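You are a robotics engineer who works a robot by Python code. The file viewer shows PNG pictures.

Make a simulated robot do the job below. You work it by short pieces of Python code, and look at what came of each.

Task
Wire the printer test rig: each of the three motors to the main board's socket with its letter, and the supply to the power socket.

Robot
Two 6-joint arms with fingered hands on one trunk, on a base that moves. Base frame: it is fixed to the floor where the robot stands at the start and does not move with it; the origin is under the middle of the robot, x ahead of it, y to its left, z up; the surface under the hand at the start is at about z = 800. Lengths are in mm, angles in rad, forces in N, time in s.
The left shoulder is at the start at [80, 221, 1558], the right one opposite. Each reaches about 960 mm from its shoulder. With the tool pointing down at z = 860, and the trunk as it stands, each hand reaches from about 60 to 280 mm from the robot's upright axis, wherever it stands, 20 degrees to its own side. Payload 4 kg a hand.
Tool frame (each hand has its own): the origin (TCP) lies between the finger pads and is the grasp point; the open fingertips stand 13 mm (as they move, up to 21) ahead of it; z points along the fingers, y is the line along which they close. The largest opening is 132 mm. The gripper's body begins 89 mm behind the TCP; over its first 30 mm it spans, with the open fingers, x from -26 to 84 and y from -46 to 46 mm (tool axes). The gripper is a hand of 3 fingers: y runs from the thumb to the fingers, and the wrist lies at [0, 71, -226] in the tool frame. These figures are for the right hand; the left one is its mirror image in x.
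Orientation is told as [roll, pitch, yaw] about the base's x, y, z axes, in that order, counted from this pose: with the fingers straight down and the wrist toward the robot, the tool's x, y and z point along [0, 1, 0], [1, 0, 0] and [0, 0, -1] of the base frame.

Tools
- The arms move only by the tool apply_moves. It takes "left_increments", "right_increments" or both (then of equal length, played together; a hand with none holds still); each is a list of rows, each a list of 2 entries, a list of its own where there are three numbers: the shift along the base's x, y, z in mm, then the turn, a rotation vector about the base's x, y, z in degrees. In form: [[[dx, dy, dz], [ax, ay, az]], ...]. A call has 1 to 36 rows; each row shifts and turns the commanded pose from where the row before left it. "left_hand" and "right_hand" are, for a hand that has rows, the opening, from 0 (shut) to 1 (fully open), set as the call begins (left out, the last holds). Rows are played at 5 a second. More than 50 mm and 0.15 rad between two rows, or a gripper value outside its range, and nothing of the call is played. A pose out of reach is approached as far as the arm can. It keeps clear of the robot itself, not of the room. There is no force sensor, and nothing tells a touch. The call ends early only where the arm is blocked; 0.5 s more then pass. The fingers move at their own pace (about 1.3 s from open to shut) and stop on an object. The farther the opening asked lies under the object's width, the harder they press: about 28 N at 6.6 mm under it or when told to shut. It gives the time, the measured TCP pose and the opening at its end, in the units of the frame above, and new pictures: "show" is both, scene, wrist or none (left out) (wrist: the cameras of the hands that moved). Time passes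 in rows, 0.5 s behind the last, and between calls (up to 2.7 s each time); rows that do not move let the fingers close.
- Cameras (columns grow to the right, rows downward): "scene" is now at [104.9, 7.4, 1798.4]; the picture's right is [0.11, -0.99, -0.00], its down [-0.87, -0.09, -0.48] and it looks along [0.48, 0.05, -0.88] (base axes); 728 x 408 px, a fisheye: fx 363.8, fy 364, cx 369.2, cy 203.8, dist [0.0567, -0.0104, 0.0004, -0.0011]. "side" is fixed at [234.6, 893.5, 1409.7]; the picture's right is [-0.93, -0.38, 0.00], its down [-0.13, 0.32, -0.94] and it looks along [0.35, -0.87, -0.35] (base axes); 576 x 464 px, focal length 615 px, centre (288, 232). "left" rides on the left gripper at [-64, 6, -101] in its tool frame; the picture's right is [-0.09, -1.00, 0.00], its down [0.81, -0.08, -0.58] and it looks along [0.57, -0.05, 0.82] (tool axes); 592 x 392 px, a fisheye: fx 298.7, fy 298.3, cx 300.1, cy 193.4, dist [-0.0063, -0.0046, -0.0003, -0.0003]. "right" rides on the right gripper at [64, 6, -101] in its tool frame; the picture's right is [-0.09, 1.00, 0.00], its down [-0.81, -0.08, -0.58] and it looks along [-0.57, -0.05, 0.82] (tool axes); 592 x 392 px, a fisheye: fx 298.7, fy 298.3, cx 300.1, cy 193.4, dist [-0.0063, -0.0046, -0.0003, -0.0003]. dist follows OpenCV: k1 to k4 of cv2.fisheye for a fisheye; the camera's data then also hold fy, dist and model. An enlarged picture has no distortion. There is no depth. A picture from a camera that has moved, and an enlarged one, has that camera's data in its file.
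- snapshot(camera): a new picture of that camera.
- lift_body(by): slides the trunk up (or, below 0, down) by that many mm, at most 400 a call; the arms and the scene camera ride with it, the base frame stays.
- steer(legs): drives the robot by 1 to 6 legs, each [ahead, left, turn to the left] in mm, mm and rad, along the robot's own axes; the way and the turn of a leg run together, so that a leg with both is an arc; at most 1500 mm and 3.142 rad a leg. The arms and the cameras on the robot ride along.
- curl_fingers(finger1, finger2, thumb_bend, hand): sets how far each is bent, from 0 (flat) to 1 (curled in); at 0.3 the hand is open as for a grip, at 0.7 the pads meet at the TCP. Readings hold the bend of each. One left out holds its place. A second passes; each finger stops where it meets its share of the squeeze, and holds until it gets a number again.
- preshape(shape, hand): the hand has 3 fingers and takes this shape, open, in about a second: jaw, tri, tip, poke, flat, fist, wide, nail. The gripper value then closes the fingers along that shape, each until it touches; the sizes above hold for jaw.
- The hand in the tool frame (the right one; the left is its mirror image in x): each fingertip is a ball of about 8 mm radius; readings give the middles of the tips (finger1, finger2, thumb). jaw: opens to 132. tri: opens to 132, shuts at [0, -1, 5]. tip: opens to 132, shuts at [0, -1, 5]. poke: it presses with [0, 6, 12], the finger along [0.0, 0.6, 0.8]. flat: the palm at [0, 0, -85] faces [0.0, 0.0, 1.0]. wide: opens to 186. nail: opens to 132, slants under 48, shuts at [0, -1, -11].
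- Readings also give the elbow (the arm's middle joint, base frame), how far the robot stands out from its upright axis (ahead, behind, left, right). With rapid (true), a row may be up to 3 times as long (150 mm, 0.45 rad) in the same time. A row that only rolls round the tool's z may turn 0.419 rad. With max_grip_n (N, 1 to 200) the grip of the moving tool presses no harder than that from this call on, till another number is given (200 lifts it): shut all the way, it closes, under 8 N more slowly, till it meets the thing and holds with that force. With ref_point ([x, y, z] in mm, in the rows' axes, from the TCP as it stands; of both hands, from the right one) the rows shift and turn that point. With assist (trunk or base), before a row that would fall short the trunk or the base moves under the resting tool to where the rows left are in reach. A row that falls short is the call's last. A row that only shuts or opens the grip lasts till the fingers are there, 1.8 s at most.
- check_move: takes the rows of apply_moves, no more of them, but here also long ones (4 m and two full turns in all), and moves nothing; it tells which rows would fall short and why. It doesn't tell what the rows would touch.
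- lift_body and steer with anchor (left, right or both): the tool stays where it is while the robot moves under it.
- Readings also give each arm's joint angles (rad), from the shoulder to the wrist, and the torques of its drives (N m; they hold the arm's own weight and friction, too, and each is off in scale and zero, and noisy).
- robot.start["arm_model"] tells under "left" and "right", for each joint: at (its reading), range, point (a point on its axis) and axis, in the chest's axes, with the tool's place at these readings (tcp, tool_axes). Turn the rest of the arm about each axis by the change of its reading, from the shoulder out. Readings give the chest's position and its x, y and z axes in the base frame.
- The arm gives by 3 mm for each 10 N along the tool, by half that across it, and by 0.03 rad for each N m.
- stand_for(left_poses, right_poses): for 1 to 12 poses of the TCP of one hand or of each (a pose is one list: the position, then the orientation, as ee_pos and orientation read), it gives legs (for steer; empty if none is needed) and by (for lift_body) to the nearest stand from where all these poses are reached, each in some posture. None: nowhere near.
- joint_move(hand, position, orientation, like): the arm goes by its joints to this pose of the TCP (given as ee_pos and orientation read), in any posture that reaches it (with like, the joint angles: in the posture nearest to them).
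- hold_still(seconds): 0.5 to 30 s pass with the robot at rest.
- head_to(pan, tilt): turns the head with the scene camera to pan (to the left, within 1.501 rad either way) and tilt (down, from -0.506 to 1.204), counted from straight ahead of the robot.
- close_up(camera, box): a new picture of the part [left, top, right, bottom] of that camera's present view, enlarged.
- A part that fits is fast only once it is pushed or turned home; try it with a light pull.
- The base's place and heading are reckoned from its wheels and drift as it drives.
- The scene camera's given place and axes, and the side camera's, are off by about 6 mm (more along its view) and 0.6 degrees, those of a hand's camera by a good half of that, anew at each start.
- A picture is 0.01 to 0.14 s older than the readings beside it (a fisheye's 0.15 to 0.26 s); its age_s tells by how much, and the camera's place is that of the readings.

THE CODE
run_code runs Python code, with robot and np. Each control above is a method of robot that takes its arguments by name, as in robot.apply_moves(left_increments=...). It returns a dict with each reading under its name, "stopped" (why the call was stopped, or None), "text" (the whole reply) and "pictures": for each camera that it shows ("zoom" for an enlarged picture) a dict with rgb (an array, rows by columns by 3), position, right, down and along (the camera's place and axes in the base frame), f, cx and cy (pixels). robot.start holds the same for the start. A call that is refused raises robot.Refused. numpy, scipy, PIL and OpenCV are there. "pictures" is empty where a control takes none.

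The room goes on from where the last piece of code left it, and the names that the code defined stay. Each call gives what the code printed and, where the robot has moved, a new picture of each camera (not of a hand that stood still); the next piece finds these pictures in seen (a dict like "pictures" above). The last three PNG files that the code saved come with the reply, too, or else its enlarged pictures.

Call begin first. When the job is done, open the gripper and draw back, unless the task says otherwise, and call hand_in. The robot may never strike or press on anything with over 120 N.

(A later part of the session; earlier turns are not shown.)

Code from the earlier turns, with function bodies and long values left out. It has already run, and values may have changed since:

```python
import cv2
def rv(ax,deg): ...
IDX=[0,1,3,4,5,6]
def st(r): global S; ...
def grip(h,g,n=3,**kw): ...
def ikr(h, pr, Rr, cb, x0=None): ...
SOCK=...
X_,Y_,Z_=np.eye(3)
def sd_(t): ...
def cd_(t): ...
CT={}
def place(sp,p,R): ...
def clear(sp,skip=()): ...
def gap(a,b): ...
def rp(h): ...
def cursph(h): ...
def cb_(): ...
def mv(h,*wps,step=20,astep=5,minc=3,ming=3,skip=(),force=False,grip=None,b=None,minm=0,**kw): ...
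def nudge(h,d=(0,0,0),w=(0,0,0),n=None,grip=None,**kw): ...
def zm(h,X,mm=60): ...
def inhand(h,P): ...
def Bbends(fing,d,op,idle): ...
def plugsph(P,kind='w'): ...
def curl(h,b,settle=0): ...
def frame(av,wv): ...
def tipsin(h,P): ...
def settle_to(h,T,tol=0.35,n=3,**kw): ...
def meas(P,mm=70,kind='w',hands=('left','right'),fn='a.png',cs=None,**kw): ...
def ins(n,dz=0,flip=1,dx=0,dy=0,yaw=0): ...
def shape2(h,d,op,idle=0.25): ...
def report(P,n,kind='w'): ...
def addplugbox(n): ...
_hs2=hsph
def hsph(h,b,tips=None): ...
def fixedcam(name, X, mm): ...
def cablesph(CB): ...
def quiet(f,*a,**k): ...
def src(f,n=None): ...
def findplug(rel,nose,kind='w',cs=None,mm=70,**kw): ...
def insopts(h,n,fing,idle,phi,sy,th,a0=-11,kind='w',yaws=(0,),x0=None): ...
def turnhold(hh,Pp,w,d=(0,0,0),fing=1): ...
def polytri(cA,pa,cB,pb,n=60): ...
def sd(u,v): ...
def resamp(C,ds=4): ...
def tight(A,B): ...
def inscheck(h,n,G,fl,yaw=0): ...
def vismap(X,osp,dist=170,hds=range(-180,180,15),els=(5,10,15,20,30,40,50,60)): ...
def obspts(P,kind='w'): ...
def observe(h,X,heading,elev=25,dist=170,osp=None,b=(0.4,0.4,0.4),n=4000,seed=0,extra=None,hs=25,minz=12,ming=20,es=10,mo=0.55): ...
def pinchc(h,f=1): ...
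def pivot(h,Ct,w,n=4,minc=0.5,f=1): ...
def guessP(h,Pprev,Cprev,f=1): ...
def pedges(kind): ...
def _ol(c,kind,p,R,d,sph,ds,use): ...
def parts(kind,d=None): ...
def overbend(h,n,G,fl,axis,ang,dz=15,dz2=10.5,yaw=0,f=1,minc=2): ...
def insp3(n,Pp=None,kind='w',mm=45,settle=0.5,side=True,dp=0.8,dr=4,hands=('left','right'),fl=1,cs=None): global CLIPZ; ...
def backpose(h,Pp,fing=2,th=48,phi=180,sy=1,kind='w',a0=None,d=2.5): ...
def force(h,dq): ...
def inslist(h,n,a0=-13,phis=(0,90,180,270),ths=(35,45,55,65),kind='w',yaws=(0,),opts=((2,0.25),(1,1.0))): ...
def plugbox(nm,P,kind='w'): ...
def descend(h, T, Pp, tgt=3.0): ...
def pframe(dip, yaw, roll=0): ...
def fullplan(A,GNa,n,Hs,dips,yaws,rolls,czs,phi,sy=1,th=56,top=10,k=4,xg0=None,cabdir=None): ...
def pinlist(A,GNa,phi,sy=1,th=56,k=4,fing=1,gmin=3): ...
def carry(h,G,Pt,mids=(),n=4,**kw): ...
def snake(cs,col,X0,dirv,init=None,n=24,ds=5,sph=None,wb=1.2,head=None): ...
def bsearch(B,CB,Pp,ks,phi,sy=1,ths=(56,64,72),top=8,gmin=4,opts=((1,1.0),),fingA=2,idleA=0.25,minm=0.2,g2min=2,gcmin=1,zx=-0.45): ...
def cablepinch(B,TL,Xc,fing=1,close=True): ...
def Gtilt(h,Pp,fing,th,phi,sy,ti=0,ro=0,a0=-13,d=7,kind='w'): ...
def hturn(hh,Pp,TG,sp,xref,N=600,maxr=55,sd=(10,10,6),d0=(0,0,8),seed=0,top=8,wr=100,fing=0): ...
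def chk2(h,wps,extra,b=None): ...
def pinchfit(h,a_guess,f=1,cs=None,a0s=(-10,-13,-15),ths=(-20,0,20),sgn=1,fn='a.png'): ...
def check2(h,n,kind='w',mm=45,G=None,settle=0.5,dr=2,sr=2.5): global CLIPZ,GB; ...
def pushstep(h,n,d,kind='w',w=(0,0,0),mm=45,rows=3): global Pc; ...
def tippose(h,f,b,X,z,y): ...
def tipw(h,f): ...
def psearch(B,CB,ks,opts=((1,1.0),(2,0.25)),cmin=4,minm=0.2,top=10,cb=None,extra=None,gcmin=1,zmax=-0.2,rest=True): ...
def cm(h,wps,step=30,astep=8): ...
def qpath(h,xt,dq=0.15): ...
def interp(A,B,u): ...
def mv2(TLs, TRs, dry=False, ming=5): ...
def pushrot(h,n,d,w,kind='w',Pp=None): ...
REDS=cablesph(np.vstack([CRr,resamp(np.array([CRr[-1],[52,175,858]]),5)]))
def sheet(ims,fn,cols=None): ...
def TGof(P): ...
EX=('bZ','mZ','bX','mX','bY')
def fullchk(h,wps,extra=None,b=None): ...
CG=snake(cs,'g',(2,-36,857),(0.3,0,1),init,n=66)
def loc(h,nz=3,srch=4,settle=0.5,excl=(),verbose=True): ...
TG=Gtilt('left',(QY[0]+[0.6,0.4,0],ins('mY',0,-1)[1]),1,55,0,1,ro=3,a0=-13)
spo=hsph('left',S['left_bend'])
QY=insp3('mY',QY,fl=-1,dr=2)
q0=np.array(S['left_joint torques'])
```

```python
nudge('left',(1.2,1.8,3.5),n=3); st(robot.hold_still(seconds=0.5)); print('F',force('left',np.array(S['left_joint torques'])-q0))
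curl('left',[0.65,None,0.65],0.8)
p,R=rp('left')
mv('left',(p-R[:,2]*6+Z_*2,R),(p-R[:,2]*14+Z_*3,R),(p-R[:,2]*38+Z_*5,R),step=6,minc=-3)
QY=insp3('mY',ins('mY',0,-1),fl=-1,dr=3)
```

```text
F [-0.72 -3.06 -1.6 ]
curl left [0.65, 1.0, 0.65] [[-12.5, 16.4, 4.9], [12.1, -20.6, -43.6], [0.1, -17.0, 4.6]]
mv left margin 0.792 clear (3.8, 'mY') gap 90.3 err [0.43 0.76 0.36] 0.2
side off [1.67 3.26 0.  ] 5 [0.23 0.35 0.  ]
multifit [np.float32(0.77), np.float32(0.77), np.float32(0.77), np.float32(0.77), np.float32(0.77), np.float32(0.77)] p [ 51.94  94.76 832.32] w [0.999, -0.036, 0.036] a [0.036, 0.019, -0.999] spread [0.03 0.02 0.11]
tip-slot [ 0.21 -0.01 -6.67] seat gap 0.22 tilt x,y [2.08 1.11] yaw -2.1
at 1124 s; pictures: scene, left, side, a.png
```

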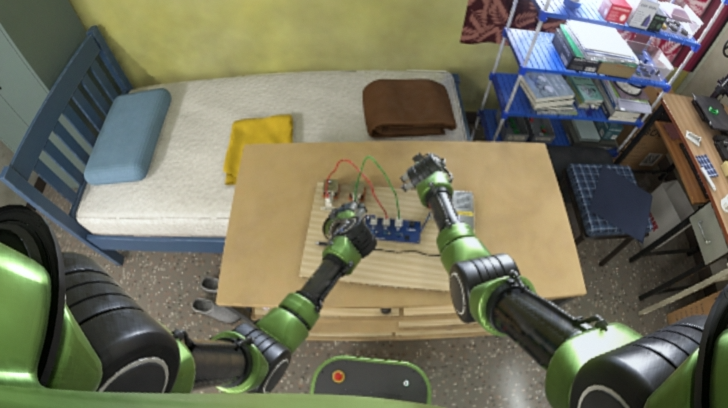

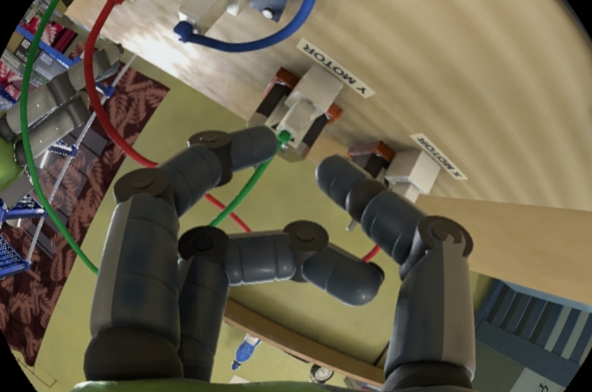

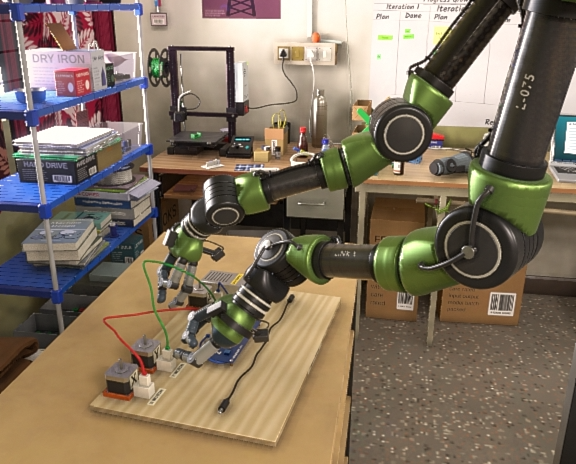

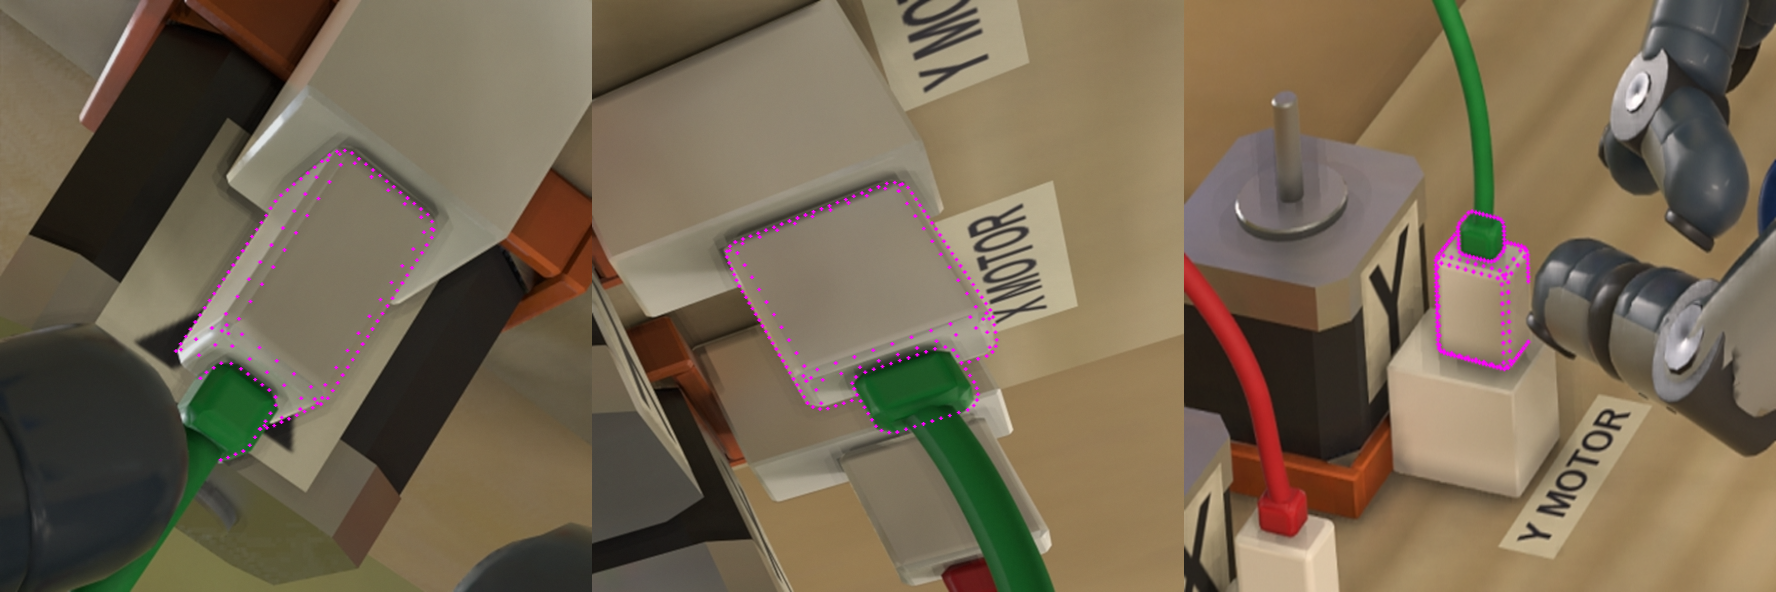

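```python
addplugbox('mY'); EX=EX+('mY',)
p,R=rp('left')
mv('left',(p+[-40,0,25],R),(p+[-90,-20,35],R),step=15)
st(robot.hold_still(seconds=0.5))
loc('left',settle=0,excl=EX); loc('right',settle=0,excl=EX)
X=SOCK['bY']+[0,0,10]
cs=[zm('left',X,55),zm('right',X,55),fixedcam('side',X,100)]
QB=insp3('bY',ins('bY',0.7,-1),fl=-1,cs=cs,dr=5)
print(np.round(np.array(S['left_joint angles'])[IDX],2))
```

```text
mv left margin 0.642 clear (12.2, 'loopZ') gap 112.8 err [-1.54 -1.06  0.05] 0.1
loc left [-71.63  83.46 906.53] off [1.8  0.33 0.67] n 8
loc right [128.8  -51.19 864.33] off [ 1.22  0.85 -0.76] n 13
side off [2.33 2.74 0.  ] 11 [0.47 0.33 0.  ]
multifit [np.float32(0.7), np.float32(0.68), np.float32(0.58), np.float32(0.56), np.float32(0.54), np.float32(0.52)] p [  0.51 -35.72 832.9 ] w [0.985, -0.022, -0.173] a [-0.174, -0.021, -0.985] spread [0.21 0.25 0.12]
tip-slot [-0.68  0.13 -6.06] seat gap 0.74 tilt x,y [-9.95 -1.21] yaw -1.3
[-0.62 -0.18  1.63 -0.76 -1.37 -0.06]
at 1127 s; pictures: scene, left, side, a.png
```

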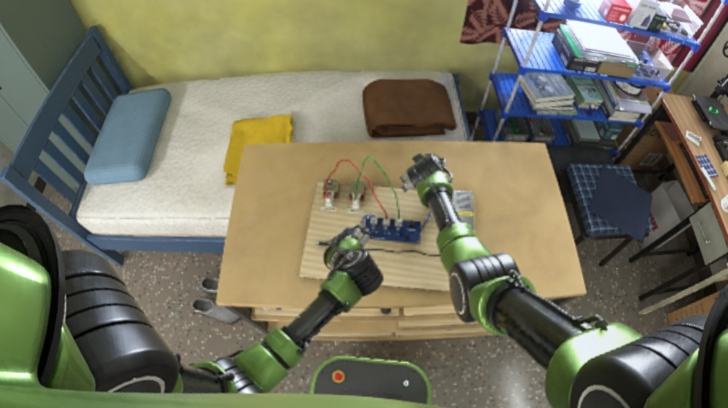

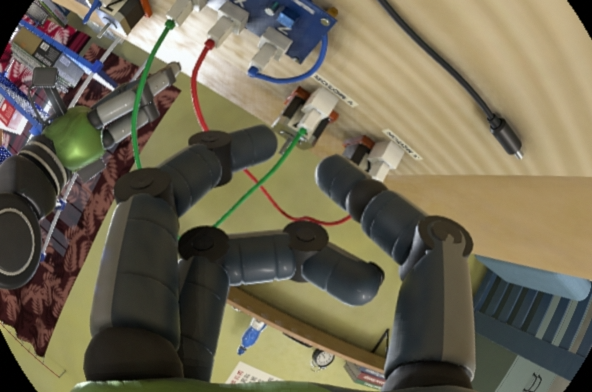

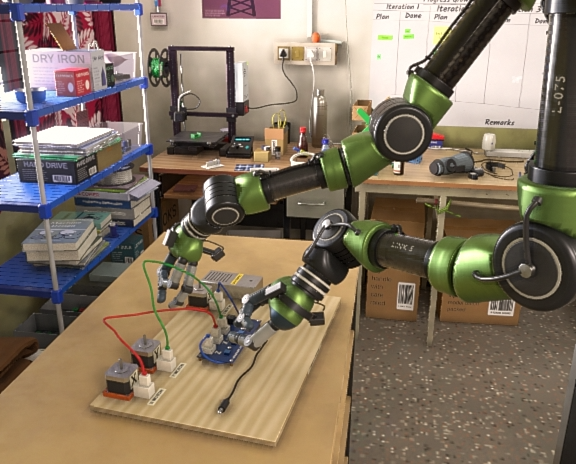

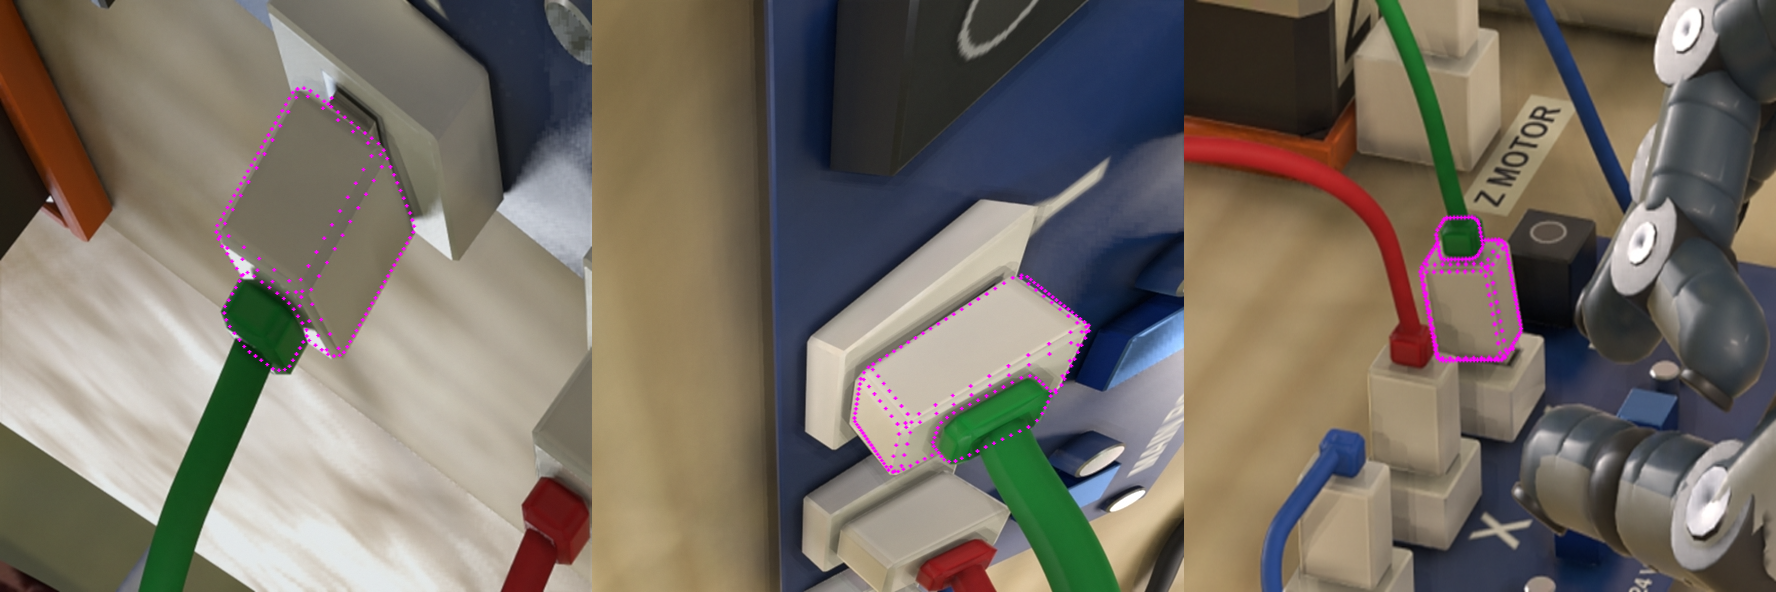

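```python
src(shape2); src(Bbends)
b2=Bbends(2,10,3.5,0.25); sk=('plugbY','relbY')
cb=cb_(); GS=cablesph(CG); 
for ro in (-5,0,5,10):
    TG=Gtilt('right',ins('bY',0.5,-1,dx=1.5),2,55,0,1,ro=ro,a0=-13); x,m=ikr('right',*TG,cb,np.array([-0.01,-0.3,1.7,0.9,-1.06,0]))
    print(ro,[clear(place(_hs2('right',b2),TG[0]-TG[1][:,2]*k,TG[1]),sk) for k in (0,8,16,25,40)],np.round(x,2),round(m,2),round(gap(place(_hs2('right',b2),*TG),REDS),1))
```

```text
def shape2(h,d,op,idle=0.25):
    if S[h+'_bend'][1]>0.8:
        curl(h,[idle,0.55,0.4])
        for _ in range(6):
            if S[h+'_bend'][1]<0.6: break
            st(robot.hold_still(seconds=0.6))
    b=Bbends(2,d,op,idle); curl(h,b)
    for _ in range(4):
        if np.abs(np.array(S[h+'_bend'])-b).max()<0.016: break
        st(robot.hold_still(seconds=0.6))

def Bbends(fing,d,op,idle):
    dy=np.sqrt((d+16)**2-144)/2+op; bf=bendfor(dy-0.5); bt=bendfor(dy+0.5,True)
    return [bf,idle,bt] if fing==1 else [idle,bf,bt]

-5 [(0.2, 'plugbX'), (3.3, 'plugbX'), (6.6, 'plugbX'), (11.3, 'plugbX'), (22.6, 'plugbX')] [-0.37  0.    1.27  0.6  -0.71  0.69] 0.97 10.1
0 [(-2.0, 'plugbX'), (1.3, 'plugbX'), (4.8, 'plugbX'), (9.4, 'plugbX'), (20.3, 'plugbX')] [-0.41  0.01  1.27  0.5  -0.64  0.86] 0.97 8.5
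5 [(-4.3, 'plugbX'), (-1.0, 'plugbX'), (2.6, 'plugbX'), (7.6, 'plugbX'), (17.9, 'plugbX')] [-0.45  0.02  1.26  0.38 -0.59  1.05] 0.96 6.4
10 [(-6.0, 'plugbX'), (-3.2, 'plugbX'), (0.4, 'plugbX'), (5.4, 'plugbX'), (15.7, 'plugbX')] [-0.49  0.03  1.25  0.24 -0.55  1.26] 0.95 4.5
at 1127 s; pictures: none, as the robot has not moved
```

```python
Xp=QB[0]+QB[1]@np.array([-12.2,0,-25.0]); print(Xp)
res=[]
for h in ('left',):
  x0=np.array(S[h+'_joint angles'])[IDX]
  for f,b in ((2,[0.3,1.0,0.62]),(0,[0.62,1.0,0.3]),(2,[0.3,1.0,0.5]),(0,[0.5,1.0,0.3])):
    sp=_hs2(h,b)
    for th in (35,45,55):
      for yw in (-30,-15,0,15):
        for ro in (-45,-30,-15,0,15,30,45):
          z=rv(Z_,yw)@np.array([sd_(th),0,-cd_(th)]); y=rv(z,ro)@rv(Z_,yw)@np.array([0,-1,0.]); T=tippose(h,f,b,Xp,z,y); q=place(sp,T[0]-Z_*3,T[1])
          c=clear(q,sk)
          if c[0]<5: continue
          g=gap(q,np.vstack([REDS,GS[4:]])); x,m=ikr(h,*T,cb,x0)
          if m>0.2 and x[1]>-0.3: res.append((round(min(c[0],12)+min(g,12)+10*min(m,0.5)-2*np.abs(x-x0).max(),1),h,f,b,th,yw,ro,c,round(g,1),round(m,2),np.round(x,2),T))
res.sort(key=lambda r:-r[0])
for r in res[:14]: print(*r[:-1])
```

```text
[ -7.16 -34.93 859.63]
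20.3 left 0 [0.62, 1.0, 0.3] 55 -30 0 (15.6, 'loopZ') 4.4 0.89 [-0.59  0.04  1.19 -1.25 -0.8  -0.39]
20.3 left 0 [0.5, 1.0, 0.3] 45 -15 15 (15.3, 'bY') 4.4 0.87 [-0.64  0.12  1.17 -1.21 -1.06 -0.63]
20.2 left 0 [0.62, 1.0, 0.3] 35 0 15 (13.2, 'loopZ') 4.4 0.61 [-0.71  0.29  1.01 -1.03 -1.4  -0.65]
20.2 left 0 [0.5, 1.0, 0.3] 45 0 15 (15.3, 'bY') 4.4 0.65 [-0.72  0.21  1.05 -1.17 -1.35 -0.48]
20.2 left 0 [0.5, 1.0, 0.3] 45 0 30 (15.1, 'bY') 4.4 0.74 [-0.73  0.21  1.04 -1.32 -1.27 -0.62]
20.1 left 0 [0.62, 1.0, 0.3] 45 -30 0 (15.4, 'bY') 4.4 0.93 [-0.59  0.09  1.23 -1.03 -0.9  -0.71]
20.1 left 0 [0.62, 1.0, 0.3] 45 0 15 (15.4, 'bY') 4.4 0.63 [-0.76  0.25  0.98 -1.17 -1.38 -0.44]
20.1 left 0 [0.5, 1.0, 0.3] 35 0 15 (14.6, 'bY') 4.4 0.63 [-0.67  0.26  1.07 -1.03 -1.37 -0.69]
20.1 left 0 [0.5, 1.0, 0.3] 55 -15 15 (16.1, 'bY') 4.4 0.81 [-0.67  0.09  1.11 -1.42 -1.04 -0.34]
20.1 left 0 [0.5, 1.0, 0.3] 55 0 15 (16.1, 'bY') 4.4 0.65 [-0.76  0.2   0.97 -1.32 -1.36 -0.24]
20.0 left 0 [0.62, 1.0, 0.3] 45 -30 30 (15.5, 'bY') 4.4 0.91 [-0.59  0.06  1.21 -1.43 -0.65 -0.79]
20.0 left 0 [0.62, 1.0, 0.3] 45 0 45 (15.7, 'bY') 4.4 0.67 [-0.77  0.22  0.97 -1.47 -1.2  -0.71]
20.0 left 0 [0.5, 1.0, 0.3] 35 15 30 (14.5, 'bY') 4.4 0.51 [-0.72  0.36  0.9  -1.11 -1.5  -0.68]
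20.0 left 0 [0.5, 1.0, 0.3] 45 0 45 (15.0, 'bY') 4.4 0.73 [-0.73  0.2   1.03 -1.46 -1.16 -0.76]
at 1127 s; pictures: none, as the robot has not moved
```

```python
b=[0.55,1.0,0.3]; z=np.array([sd_(45),0,-cd_(45)]); y=rv(z,15)@np.array([0,-1,0.]); TP=tippose('left',0,b,Xp,z,y)
w=[(TP[0]+[-50,20,35],TP[1]),(TP[0]+[-20,0,14],TP[1]),(TP[0]+[-2,0,6],TP[1])]
p,R=rp('left'); w=[(p+[-15,-10,20],R)]+w
r_=fullchk('left',w,np.vstack([REDS,GS]),b=b); cm('left',w)
if r_[0]>0.1 and r_[1]>-0.33 and r_[3]>20:
    curl('left',[0.55,None,0.3],0.5)
    mv('left',*w,step=12,skip=sk)
    loc('left',excl=EX); print(tipw('left',0),Xp)
    QB=insp3('bY',QB,fl=-1,dr=2,mm=60)
```

```text
full left margin 0.52 sh -0.2 clear (-3.1, 'relbY') gap arms 59.1 gap extra 1.3 [-0.74  0.22  1.06 -1.17 -1.37 -0.48]
10 every row is in reach
left fingertips at the last pose, as now bent (base frame): [[730.0, 0.0, 869.0], [716.0, 29.0, 927.0], [740.0, 31.0, 884.0]]
curl left [0.55, 1.0, 0.29] [[-12.4, 32.0, 5.1], [12.1, -20.6, -43.6], [0.7, -75.1, 3.3]]
mv left margin 0.517 clear (23.3, 'relbX') gap 59.1 err [-2.92 -0.12 -0.17] 0.2
loc left [  0.2   -5.74 884.1 ] off [1.3  1.05 1.59] n 8
[-10.59 -33.47 866.26] [ -7.16 -34.93 859.63]
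side off [2.33 2.6  0.  ] 9 [0.35 0.33 0.  ]
multifit [np.float32(0.65), np.float32(0.65), np.float32(0.65), np.float32(0.65), np.float32(0.65), np.float32(0.65)] p [  1.34 -36.08 832.87] w [0.991, -0.003, -0.132] a [-0.132, -0.046, -0.99] spread [0.01 0.01 0.01]
tip-slot [ 0.44 -0.4  -6.12] seat gap 0.71 tilt x,y [-7.59 -2.62] yaw -0.2
at 1134 s; pictures: scene, left, side, a.png
```

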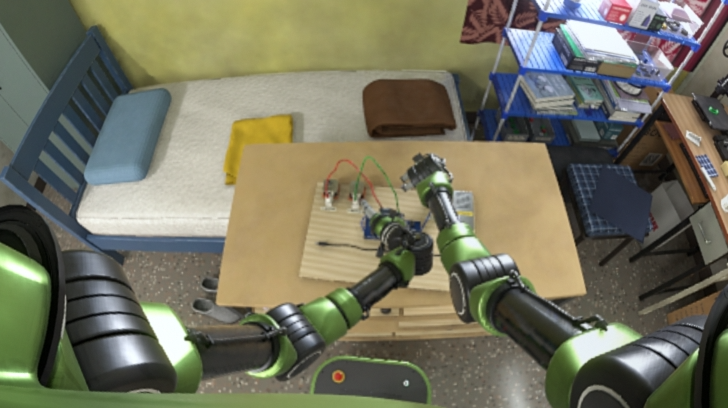

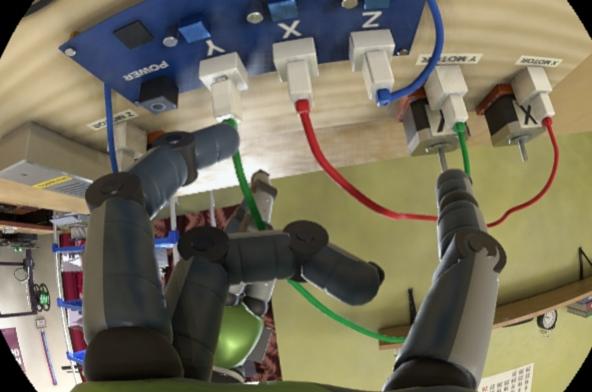

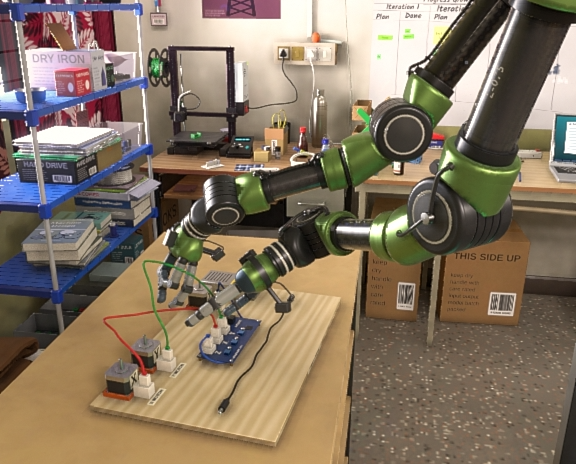

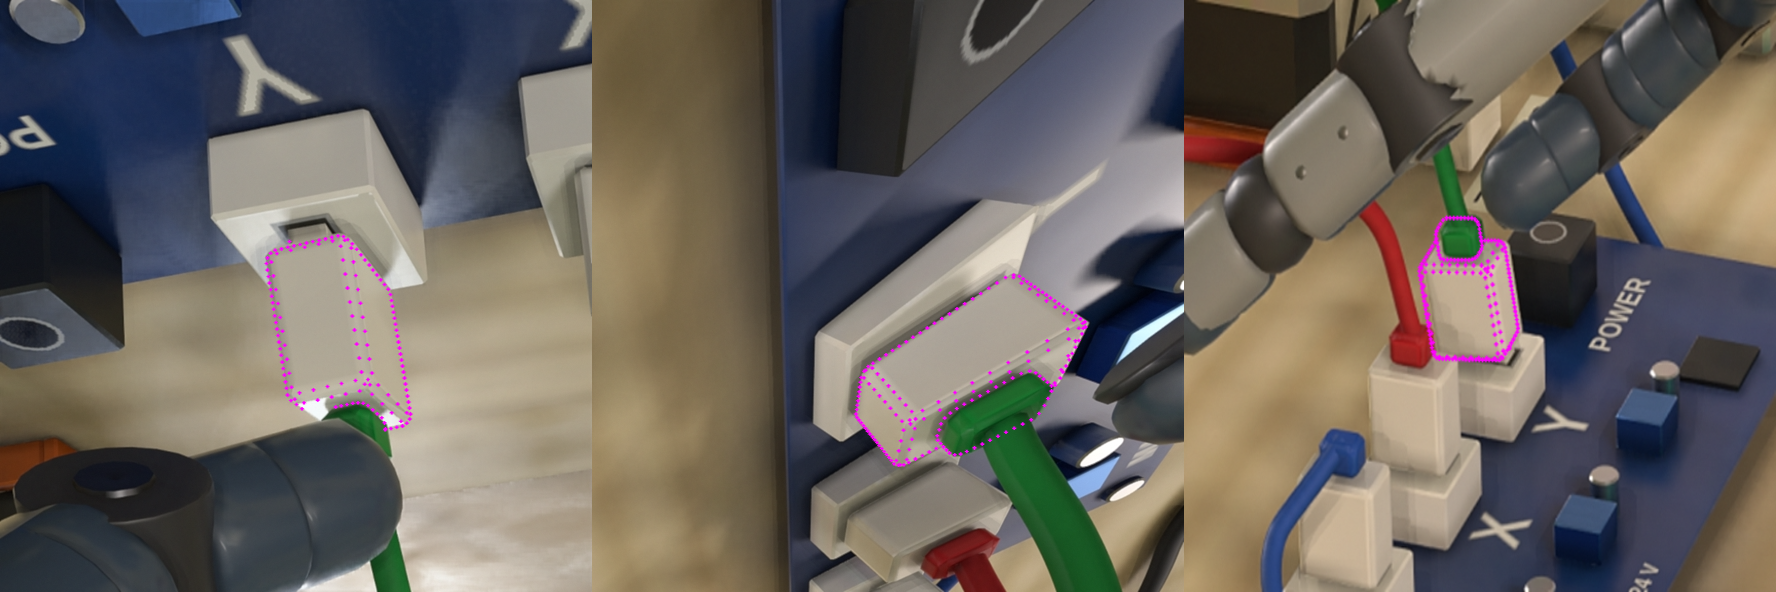

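```python
print(gap(cursph('left'),REDS),gap(cursph('left')-[-3,1,8,0],REDS))
t=tipw('left',0); tgt=np.array([-8.0,-35.3,861.5])
nudge('left',tgt-t,n=3); loc('left',excl=EX,verbose=False); print(tipw('left',0))
q0=np.array(S['left_joint torques'])
for i in range(5):
    nudge('left',[-0.7,0,-2.2],n=2); F=force('left',np.array(S['left_joint torques'])-q0); print(F,tipw('left',0),S['left_fingertips'][0])
    if F[2]<-12: break
QB=insp3('bY',(QB[0],interp(QB,ins('bY',0,-1),0.5)[1]),fl=-1,dr=4,mm=60)
```

```text
24.60667723242997 19.42751813364424
[ -7.37 -36.66 861.28]
[-1.87 -0.56  1.69] [ -9.96 -35.32 859.83] [-11.8, 31.2, 4.5]
[ 0.25 -0.14 -0.64] [-10.18 -34.29 858.95] [-11.8, 29.5, 5.2]
[1.52 1.73 0.93] [-12.05 -37.99 854.  ] [-12.4, 32.6, 5.6]
[-2.19 -0.37  2.17] [-11.83 -40.94 852.18] [-11.8, 36.5, 5.7]
[0.91 2.49 0.36] [-11.69 -38.35 849.22] [-11.7, 32.6, 6.2]
side off [2.26 2.57 0.  ] 8 [0.33 0.35 0.  ]
multifit [np.float32(0.45), np.float32(0.43), np.float32(0.43), np.float32(0.43), np.float32(0.43), np.float32(0.42)] p [  1.1  -36.31 834.08] w [0.975, 0.198, -0.104] a [-0.069, -0.177, -0.982] spread [0.43 0.26 0.53]
tip-slot [ 0.64 -1.54 -4.86] seat gap 1.92 tilt x,y [ -3.95 -10.14] yaw 11.5
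at 1142 s; pictures: scene, left, side, a.png
```

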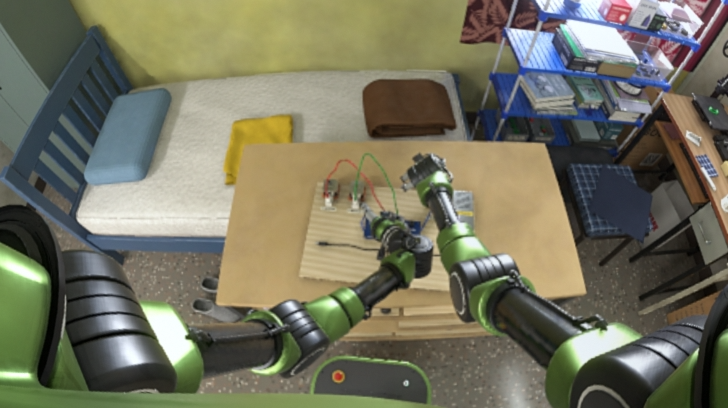

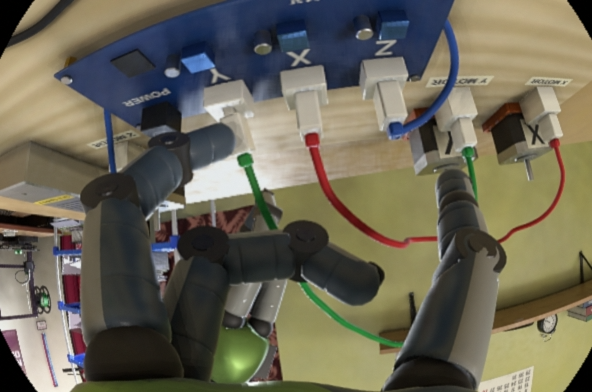

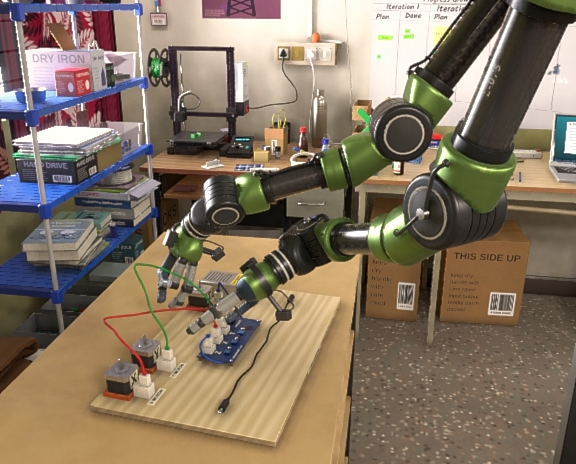

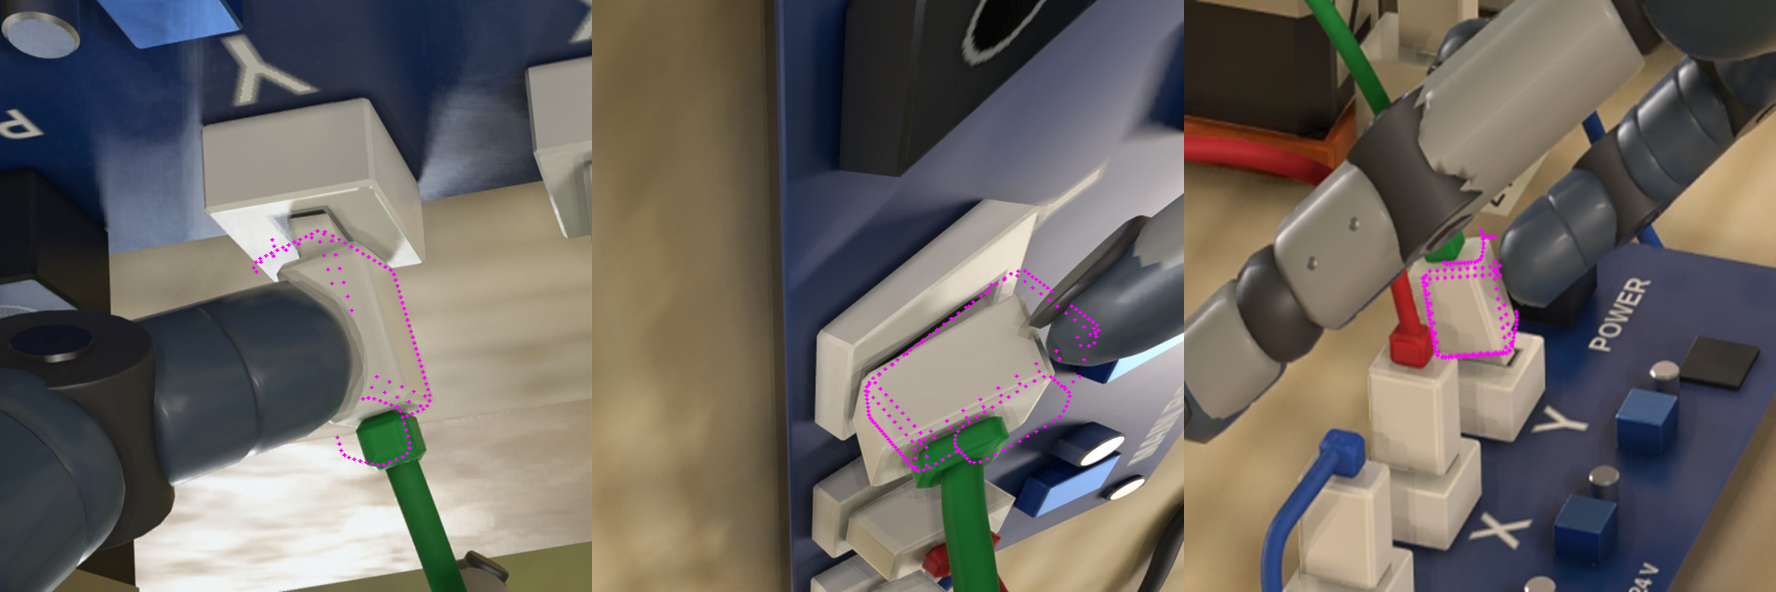

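```python
nudge('left',[-10,0,0],n=5); nudge('left',[-18,0,10],n=4)
st(robot.hold_still(seconds=1))
loc('left',excl=EX,verbose=False,settle=0); loc('right',excl=EX,verbose=False,settle=0)
X=SOCK['bY']+[3,0,10]
cs=[zm('left',X,60),zm('right',X,60),fixedcam('side',X,100)]
CLIPZ=SOCK['bY'][2]
try: QB=meas((SOCK['bY']+[1.5,0.5,2.2],frame([-0.3,-0.1,-1],[1,0,0])),cs=cs,dp=1.2,dr=7,keep=4,fn=None)
finally: CLIPZ=0
report(QB,'bY'); sheet([cv2.resize(i,(592,592)) for i in meas.ims],'a.png',3)
```

```text
side off [2.3  2.59 0.  ] 9 [0.43 0.35 0.  ]
multifit [np.float32(0.67), np.float32(0.67), np.float32(0.67), np.float32(0.67), np.float32(0.67), np.float32(0.67)] p [  1.99 -35.53 834.25] w [0.967, -0.034, -0.253] a [-0.255, -0.154, -0.955] spread [0.06 0.07 0.05]
tip-slot [ 0.24 -0.6  -4.5 ] seat gap 2.08 tilt x,y [-14.6   -8.84] yaw -2.0
at 1146 s; pictures: scene, left, side, a.png
```

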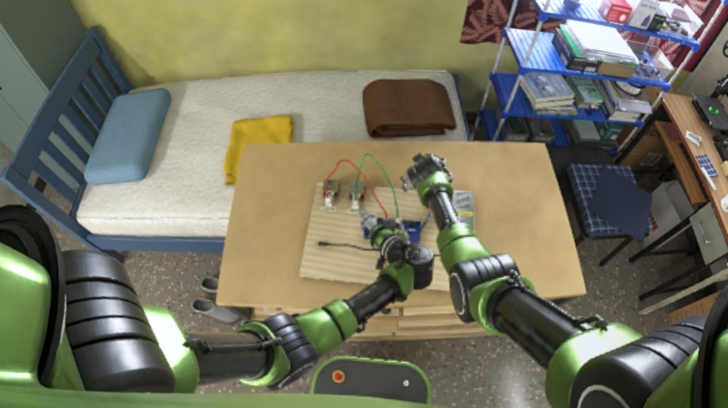

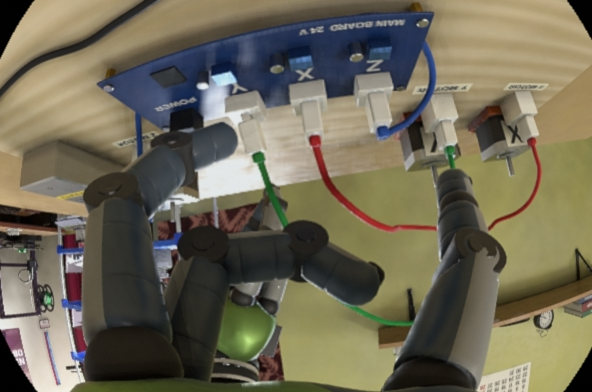

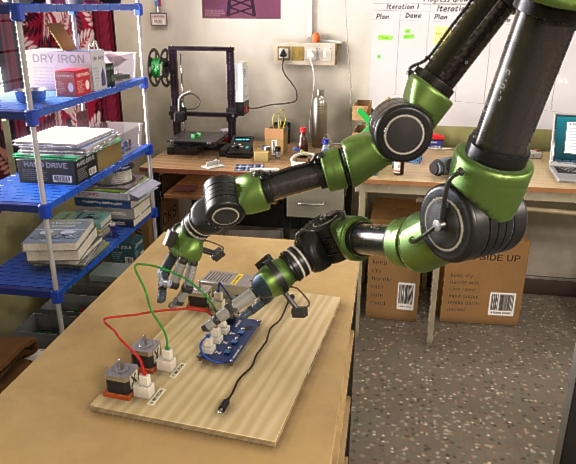

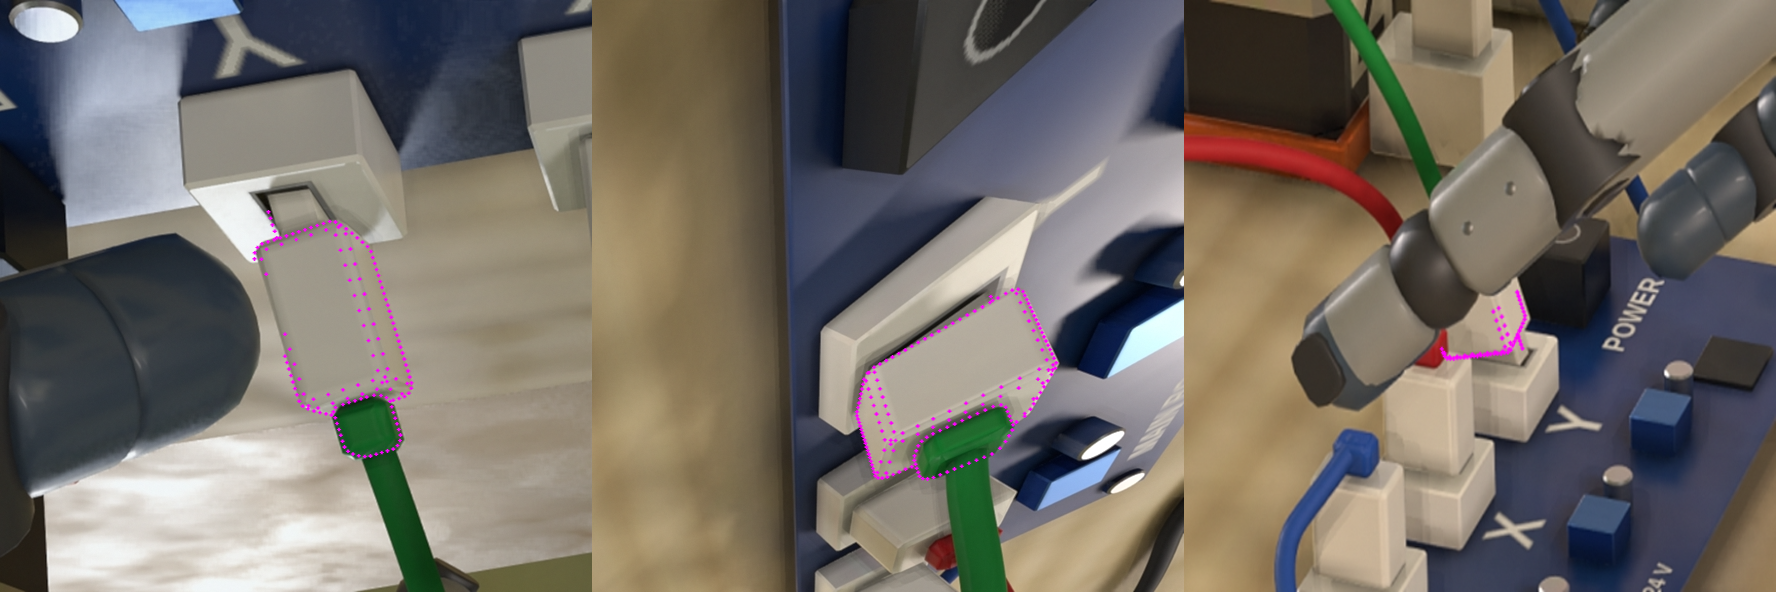

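```python
GS=cablesph(resamp(np.array([QB[0]-24*QB[1][:,2],QB[0]-60*QB[1][:,2],[45,-15,930],[80,5,965],[120,35,990],[95,70,950],[60,92,890],[52,95,858]],float),5))
res=[]; cb=cb_()
Pm=interp(QB,ins('bY',1,-1),0.35); Pm=(QB[0]-13*QB[1][:,2]+13*Pm[1][:,2],Pm[1])
for h in ('left','right'):
  x0=np.array(S[h+'_joint angles'])[IDX]
  for fing,idle in ((1,1.0),(2,0.25)):
    for phi in (0,90,180,270):
      dd=10 if phi%180==0 else 16
      so=_hs2(h,Bbends(fing,dd,3,idle)); sc_=_hs2(h,Bbends(fing,dd,-1.5,idle))
      for sy in (1,-1):
        for th in (40,48,55,62):
          for ro in (-12,0,12):
            T=Gtilt(h,Pm,fing,th,phi,sy,ro=ro,a0=-13,d=dd-3)
            c=min(clear(place(so,T[0]-T[1][:,2]*k,T[1]),sk) for k in (0,10,25))
            if c[0]<0: continue
            T2=(T[0]+(ins('bY',0,-1)[0]+[0,0,11.5]-(QB[0]-13*QB[1][:,2])),T[1]); c2=clear(place(sc_,*T2),sk)
            if c2[0]<0: continue
            g=gap(place(so,*T),np.vstack([REDS,GS]))
            x,m=ikr(h,*T,cb,x0)
            if m>0.15 and x[1]>-0.3 and g>0: res.append((round(min(c[0],6)+min(c2[0],4)+min(g,5)+6*min(m,0.5)-0.1*abs(ro),1),h,fing,phi,sy,th,ro,c,c2,round(g,1),round(m,2),np.round(x,2),np.round(T[1][:,2],2),T))
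res.sort(key=lambda r:-r[0])
for r in res[:25]: print(*r[:-1])
```

```text
14.3 right 1 270 -1 48 0 (7.3, 'bY') (0.8, 'bY') 4.5 0.51 [-0.13  0.34  0.93  0.36 -0.81 -2.49] [-0.15  0.67 -0.73]
13.8 right 1 270 -1 48 12 (7.1, 'bY') (1.0, 'bY') 5.1 0.79 [-0.17  0.25  1.09  0.15 -0.79 -2.15] [ 0.01  0.66 -0.75]
11.8 left 1 90 1 55 -12 (5.3, 'plugbX') (0.4, 'bY') 4.3 0.55 [-0.18  0.3   0.85  0.68 -0.58 -2.43] [ 0.04 -0.86 -0.5 ]
11.6 right 1 270 -1 55 0 (3.9, 'blueR1') (0.4, 'blueR1') 9.1 0.38 [-0.08  0.35  0.87  0.56 -0.77 -2.62] [-0.13  0.76 -0.64]
11.0 right 1 270 -1 55 12 (3.2, 'blueR1') (1.0, 'bY') 9.7 0.74 [-0.12  0.23  1.06  0.33 -0.71 -2.26] [ 0.04  0.74 -0.67]
9.8 right 1 270 -1 48 -12 (6.9, 'blueR1') (0.1, 'bY') 3.8 0.18 [-0.11  0.48  0.7   0.55 -0.84 -2.82] [-0.3   0.65 -0.7 ]
at 1146 s; pictures: none, as the robot has not moved
```

```python
TG=Gtilt('right',Pm,1,48,270,-1,ro=5,a0=-13,d=13); bo=Bbends(1,16,3.5,1.0); print(bo,TG[1], TG[0]+TG[1]@CT['right'])
ospR=place(_hs2('right',bo),*TG)
pts=np.vstack([SOCK['bY']+[[-8,5,1],[0,5,1],[8,5,1],[-8,5,17],[8,5,17],[0,3,22],[-8,-5,1]]])
bl=[0.66,1.0,0.67]
ob2=observe('left',pts,140,28,170,osp=ospR,extra=np.vstack([GS,REDS]),b=bl,n=4000,hs=12,es=7,ming=18,mo=0.4); print(ob2[0],ob2[0]+ob2[1]@CT['left'],ob2[1][:,2])
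print(np.round(np.array(S['left_joint angles'])[IDX],2))
```

```text
[0.6408422491582192, 1.0, 0.6422975189113043] [[-0.58 -0.81 -0.08]
 [-0.64  0.38  0.67]
 [-0.51  0.44 -0.74]] [ -24.71 -135.49  901.8 ]
observe 649 [132.46  26.44 179.35   0.86] [-0.52  0.01  1.37 -1.06 -1.11 -0.57] 0.9
[  9.3   64.8  899.65] [-109.56   85.76  920.59] [ 0.73 -0.16 -0.66]
[-0.8   0.14  1.14 -1.16 -1.43 -0.46]
at 1146 s; pictures: none, as the robot has not moved
```

```python
p,R=rp('left')
TL=(ob2[0]+[-22,0,5],ob2[1])
wl=[(p+[-45,0,22],R)]
wl2=[(np.array([-75,55,908.]),TL[1]),TL]
fullchk('left',wl,np.vstack([GS,REDS]))
mv('left',*wl,step=12,skip=sk)
curl('left',[0.66,None,0.67],0.5)
r_=fullchk('left',wl2,np.vstack([GS,REDS]))
if r_[4]>10 and r_[1]>-0.33: mv('left',*wl2,step=15)
p,R=rp('right'); TP=(TG[0]-TG[1][:,2]*45,TG[1])
wr=[(p+[0,-10,50],R),(np.array([70,-100,935.]),interp((p,R),TP,0.5)[1]),(TP[0]+[10,-15,20],TP[1]),TP]
fullchk('right',wr,np.vstack([GS,REDS]),b=bo); cm('right',wr)
```

```text
full left margin 0.48 sh 0.04 clear (27.2, 'chips') gap arms 87.3 gap extra 46.2 [-0.87  0.04  1.33 -1.13 -1.53 -0.52]
mv left margin 0.478 clear (27.2, 'chips') gap 87.3 err [-0.18 -0.9  -0.78] 0.2
curl left [0.66, 1.0, 0.68] [[-11.5, 15.6, 5.4], [12.1, -20.6, -43.6], [-0.5, -15.1, 4.4]]
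full left margin 0.52 sh -0.17 clear (26.6, 'loopZ') gap arms 114.8 gap extra 37.3 [-0.55 -0.04  1.45 -1.06 -1.15 -0.57]
mv left margin 0.516 clear (26.6, 'loopZ') gap 114.8 err [-1.21  0.37 -0.06] 0.2
full right margin 0.53 sh 0.26 clear (10.9, 'blueR1') gap arms 76.8 gap extra 28.3 [-0.08  0.26  1.16  0.29 -0.93 -2.39]
8 every row is in reach
right fingertips at the last pose, as now bent (base frame): [[736.0, -41.0, 884.0], [787.0, -68.0, 916.0], [766.0, -42.0, 878.0]]
at 1152 s; pictures: scene, left, side
```

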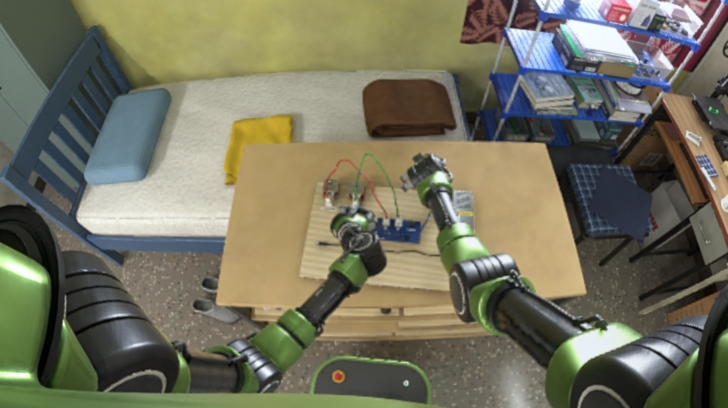

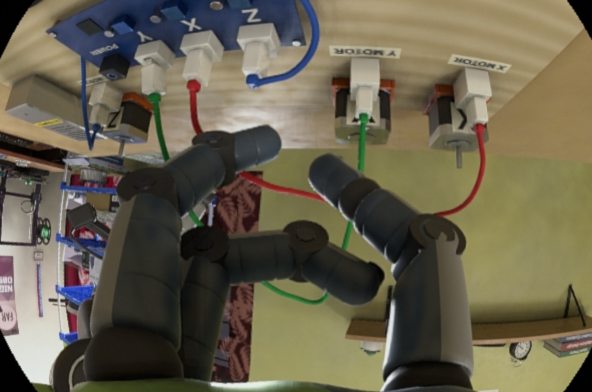

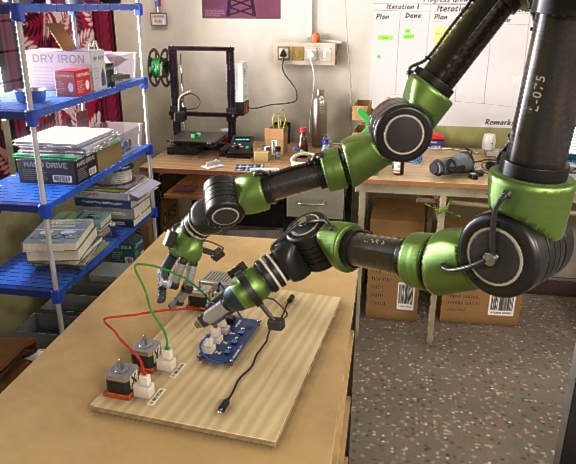

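```python
grip('right',None,1,max_grip_n=28)
curl('right',[bo[0],None,bo[2]],0.5)
mv('right',*wr,step=20,astep=6)
mv('right',(TG[0]-TG[1][:,2]*20,TG[1]),step=6,skip=sk)
loc('right',excl=EX); loc('left',excl=EX,settle=0)
X=SOCK['bY']+[3,0,10]
cs=[zm('left',X,60),zm('right',X,60),fixedcam('side',X,100)]
CLIPZ=SOCK['bY'][2]
try: QB=meas(QB,cs=cs,dp=0.8,dr=3,keep=3,fn=None)
finally: CLIPZ=0
report(QB,'bY'); sheet([cv2.resize(i,(592,592)) for i in meas.ims],'a.png',3)
```

```text
curl right [0.64, 1.0, 0.64] [[12.2, 18.3, 5.8], [-12.0, -22.0, -44.0], [0.0, -19.0, 4.9]]
mv right margin 0.523 clear (10.8, 'blueR1') gap 80.0 err [-0.91 -1.75  2.05] 0.3
mv right margin 0.626 clear (12.9, 'blueR1') gap 65.7 err [ 0.5   2.59 -0.61] 0.4
loc right [ 11.63 -43.36 866.58] off [-0.72  0.27  0.12] n 13
loc left [-11.84  65.5  905.27] off [1.26 0.36 0.04] n 12
side off [2.28 2.59 0.  ] 8 [0.34 0.35 0.  ]
multifit [np.float32(0.79), np.float32(0.78), np.float32(0.78), np.float32(0.78), np.float32(0.78), np.float32(0.78)] p [  1.04 -35.   834.5 ] w [0.962, -0.046, -0.268] a [-0.272, -0.135, -0.953] spread [0.01 0.01 0.  ]
tip-slot [-0.82  0.07 -4.24] seat gap 2.34 tilt x,y [-15.59  -7.73] yaw -2.7
at 1158 s; pictures: scene, right, side, a.png
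```

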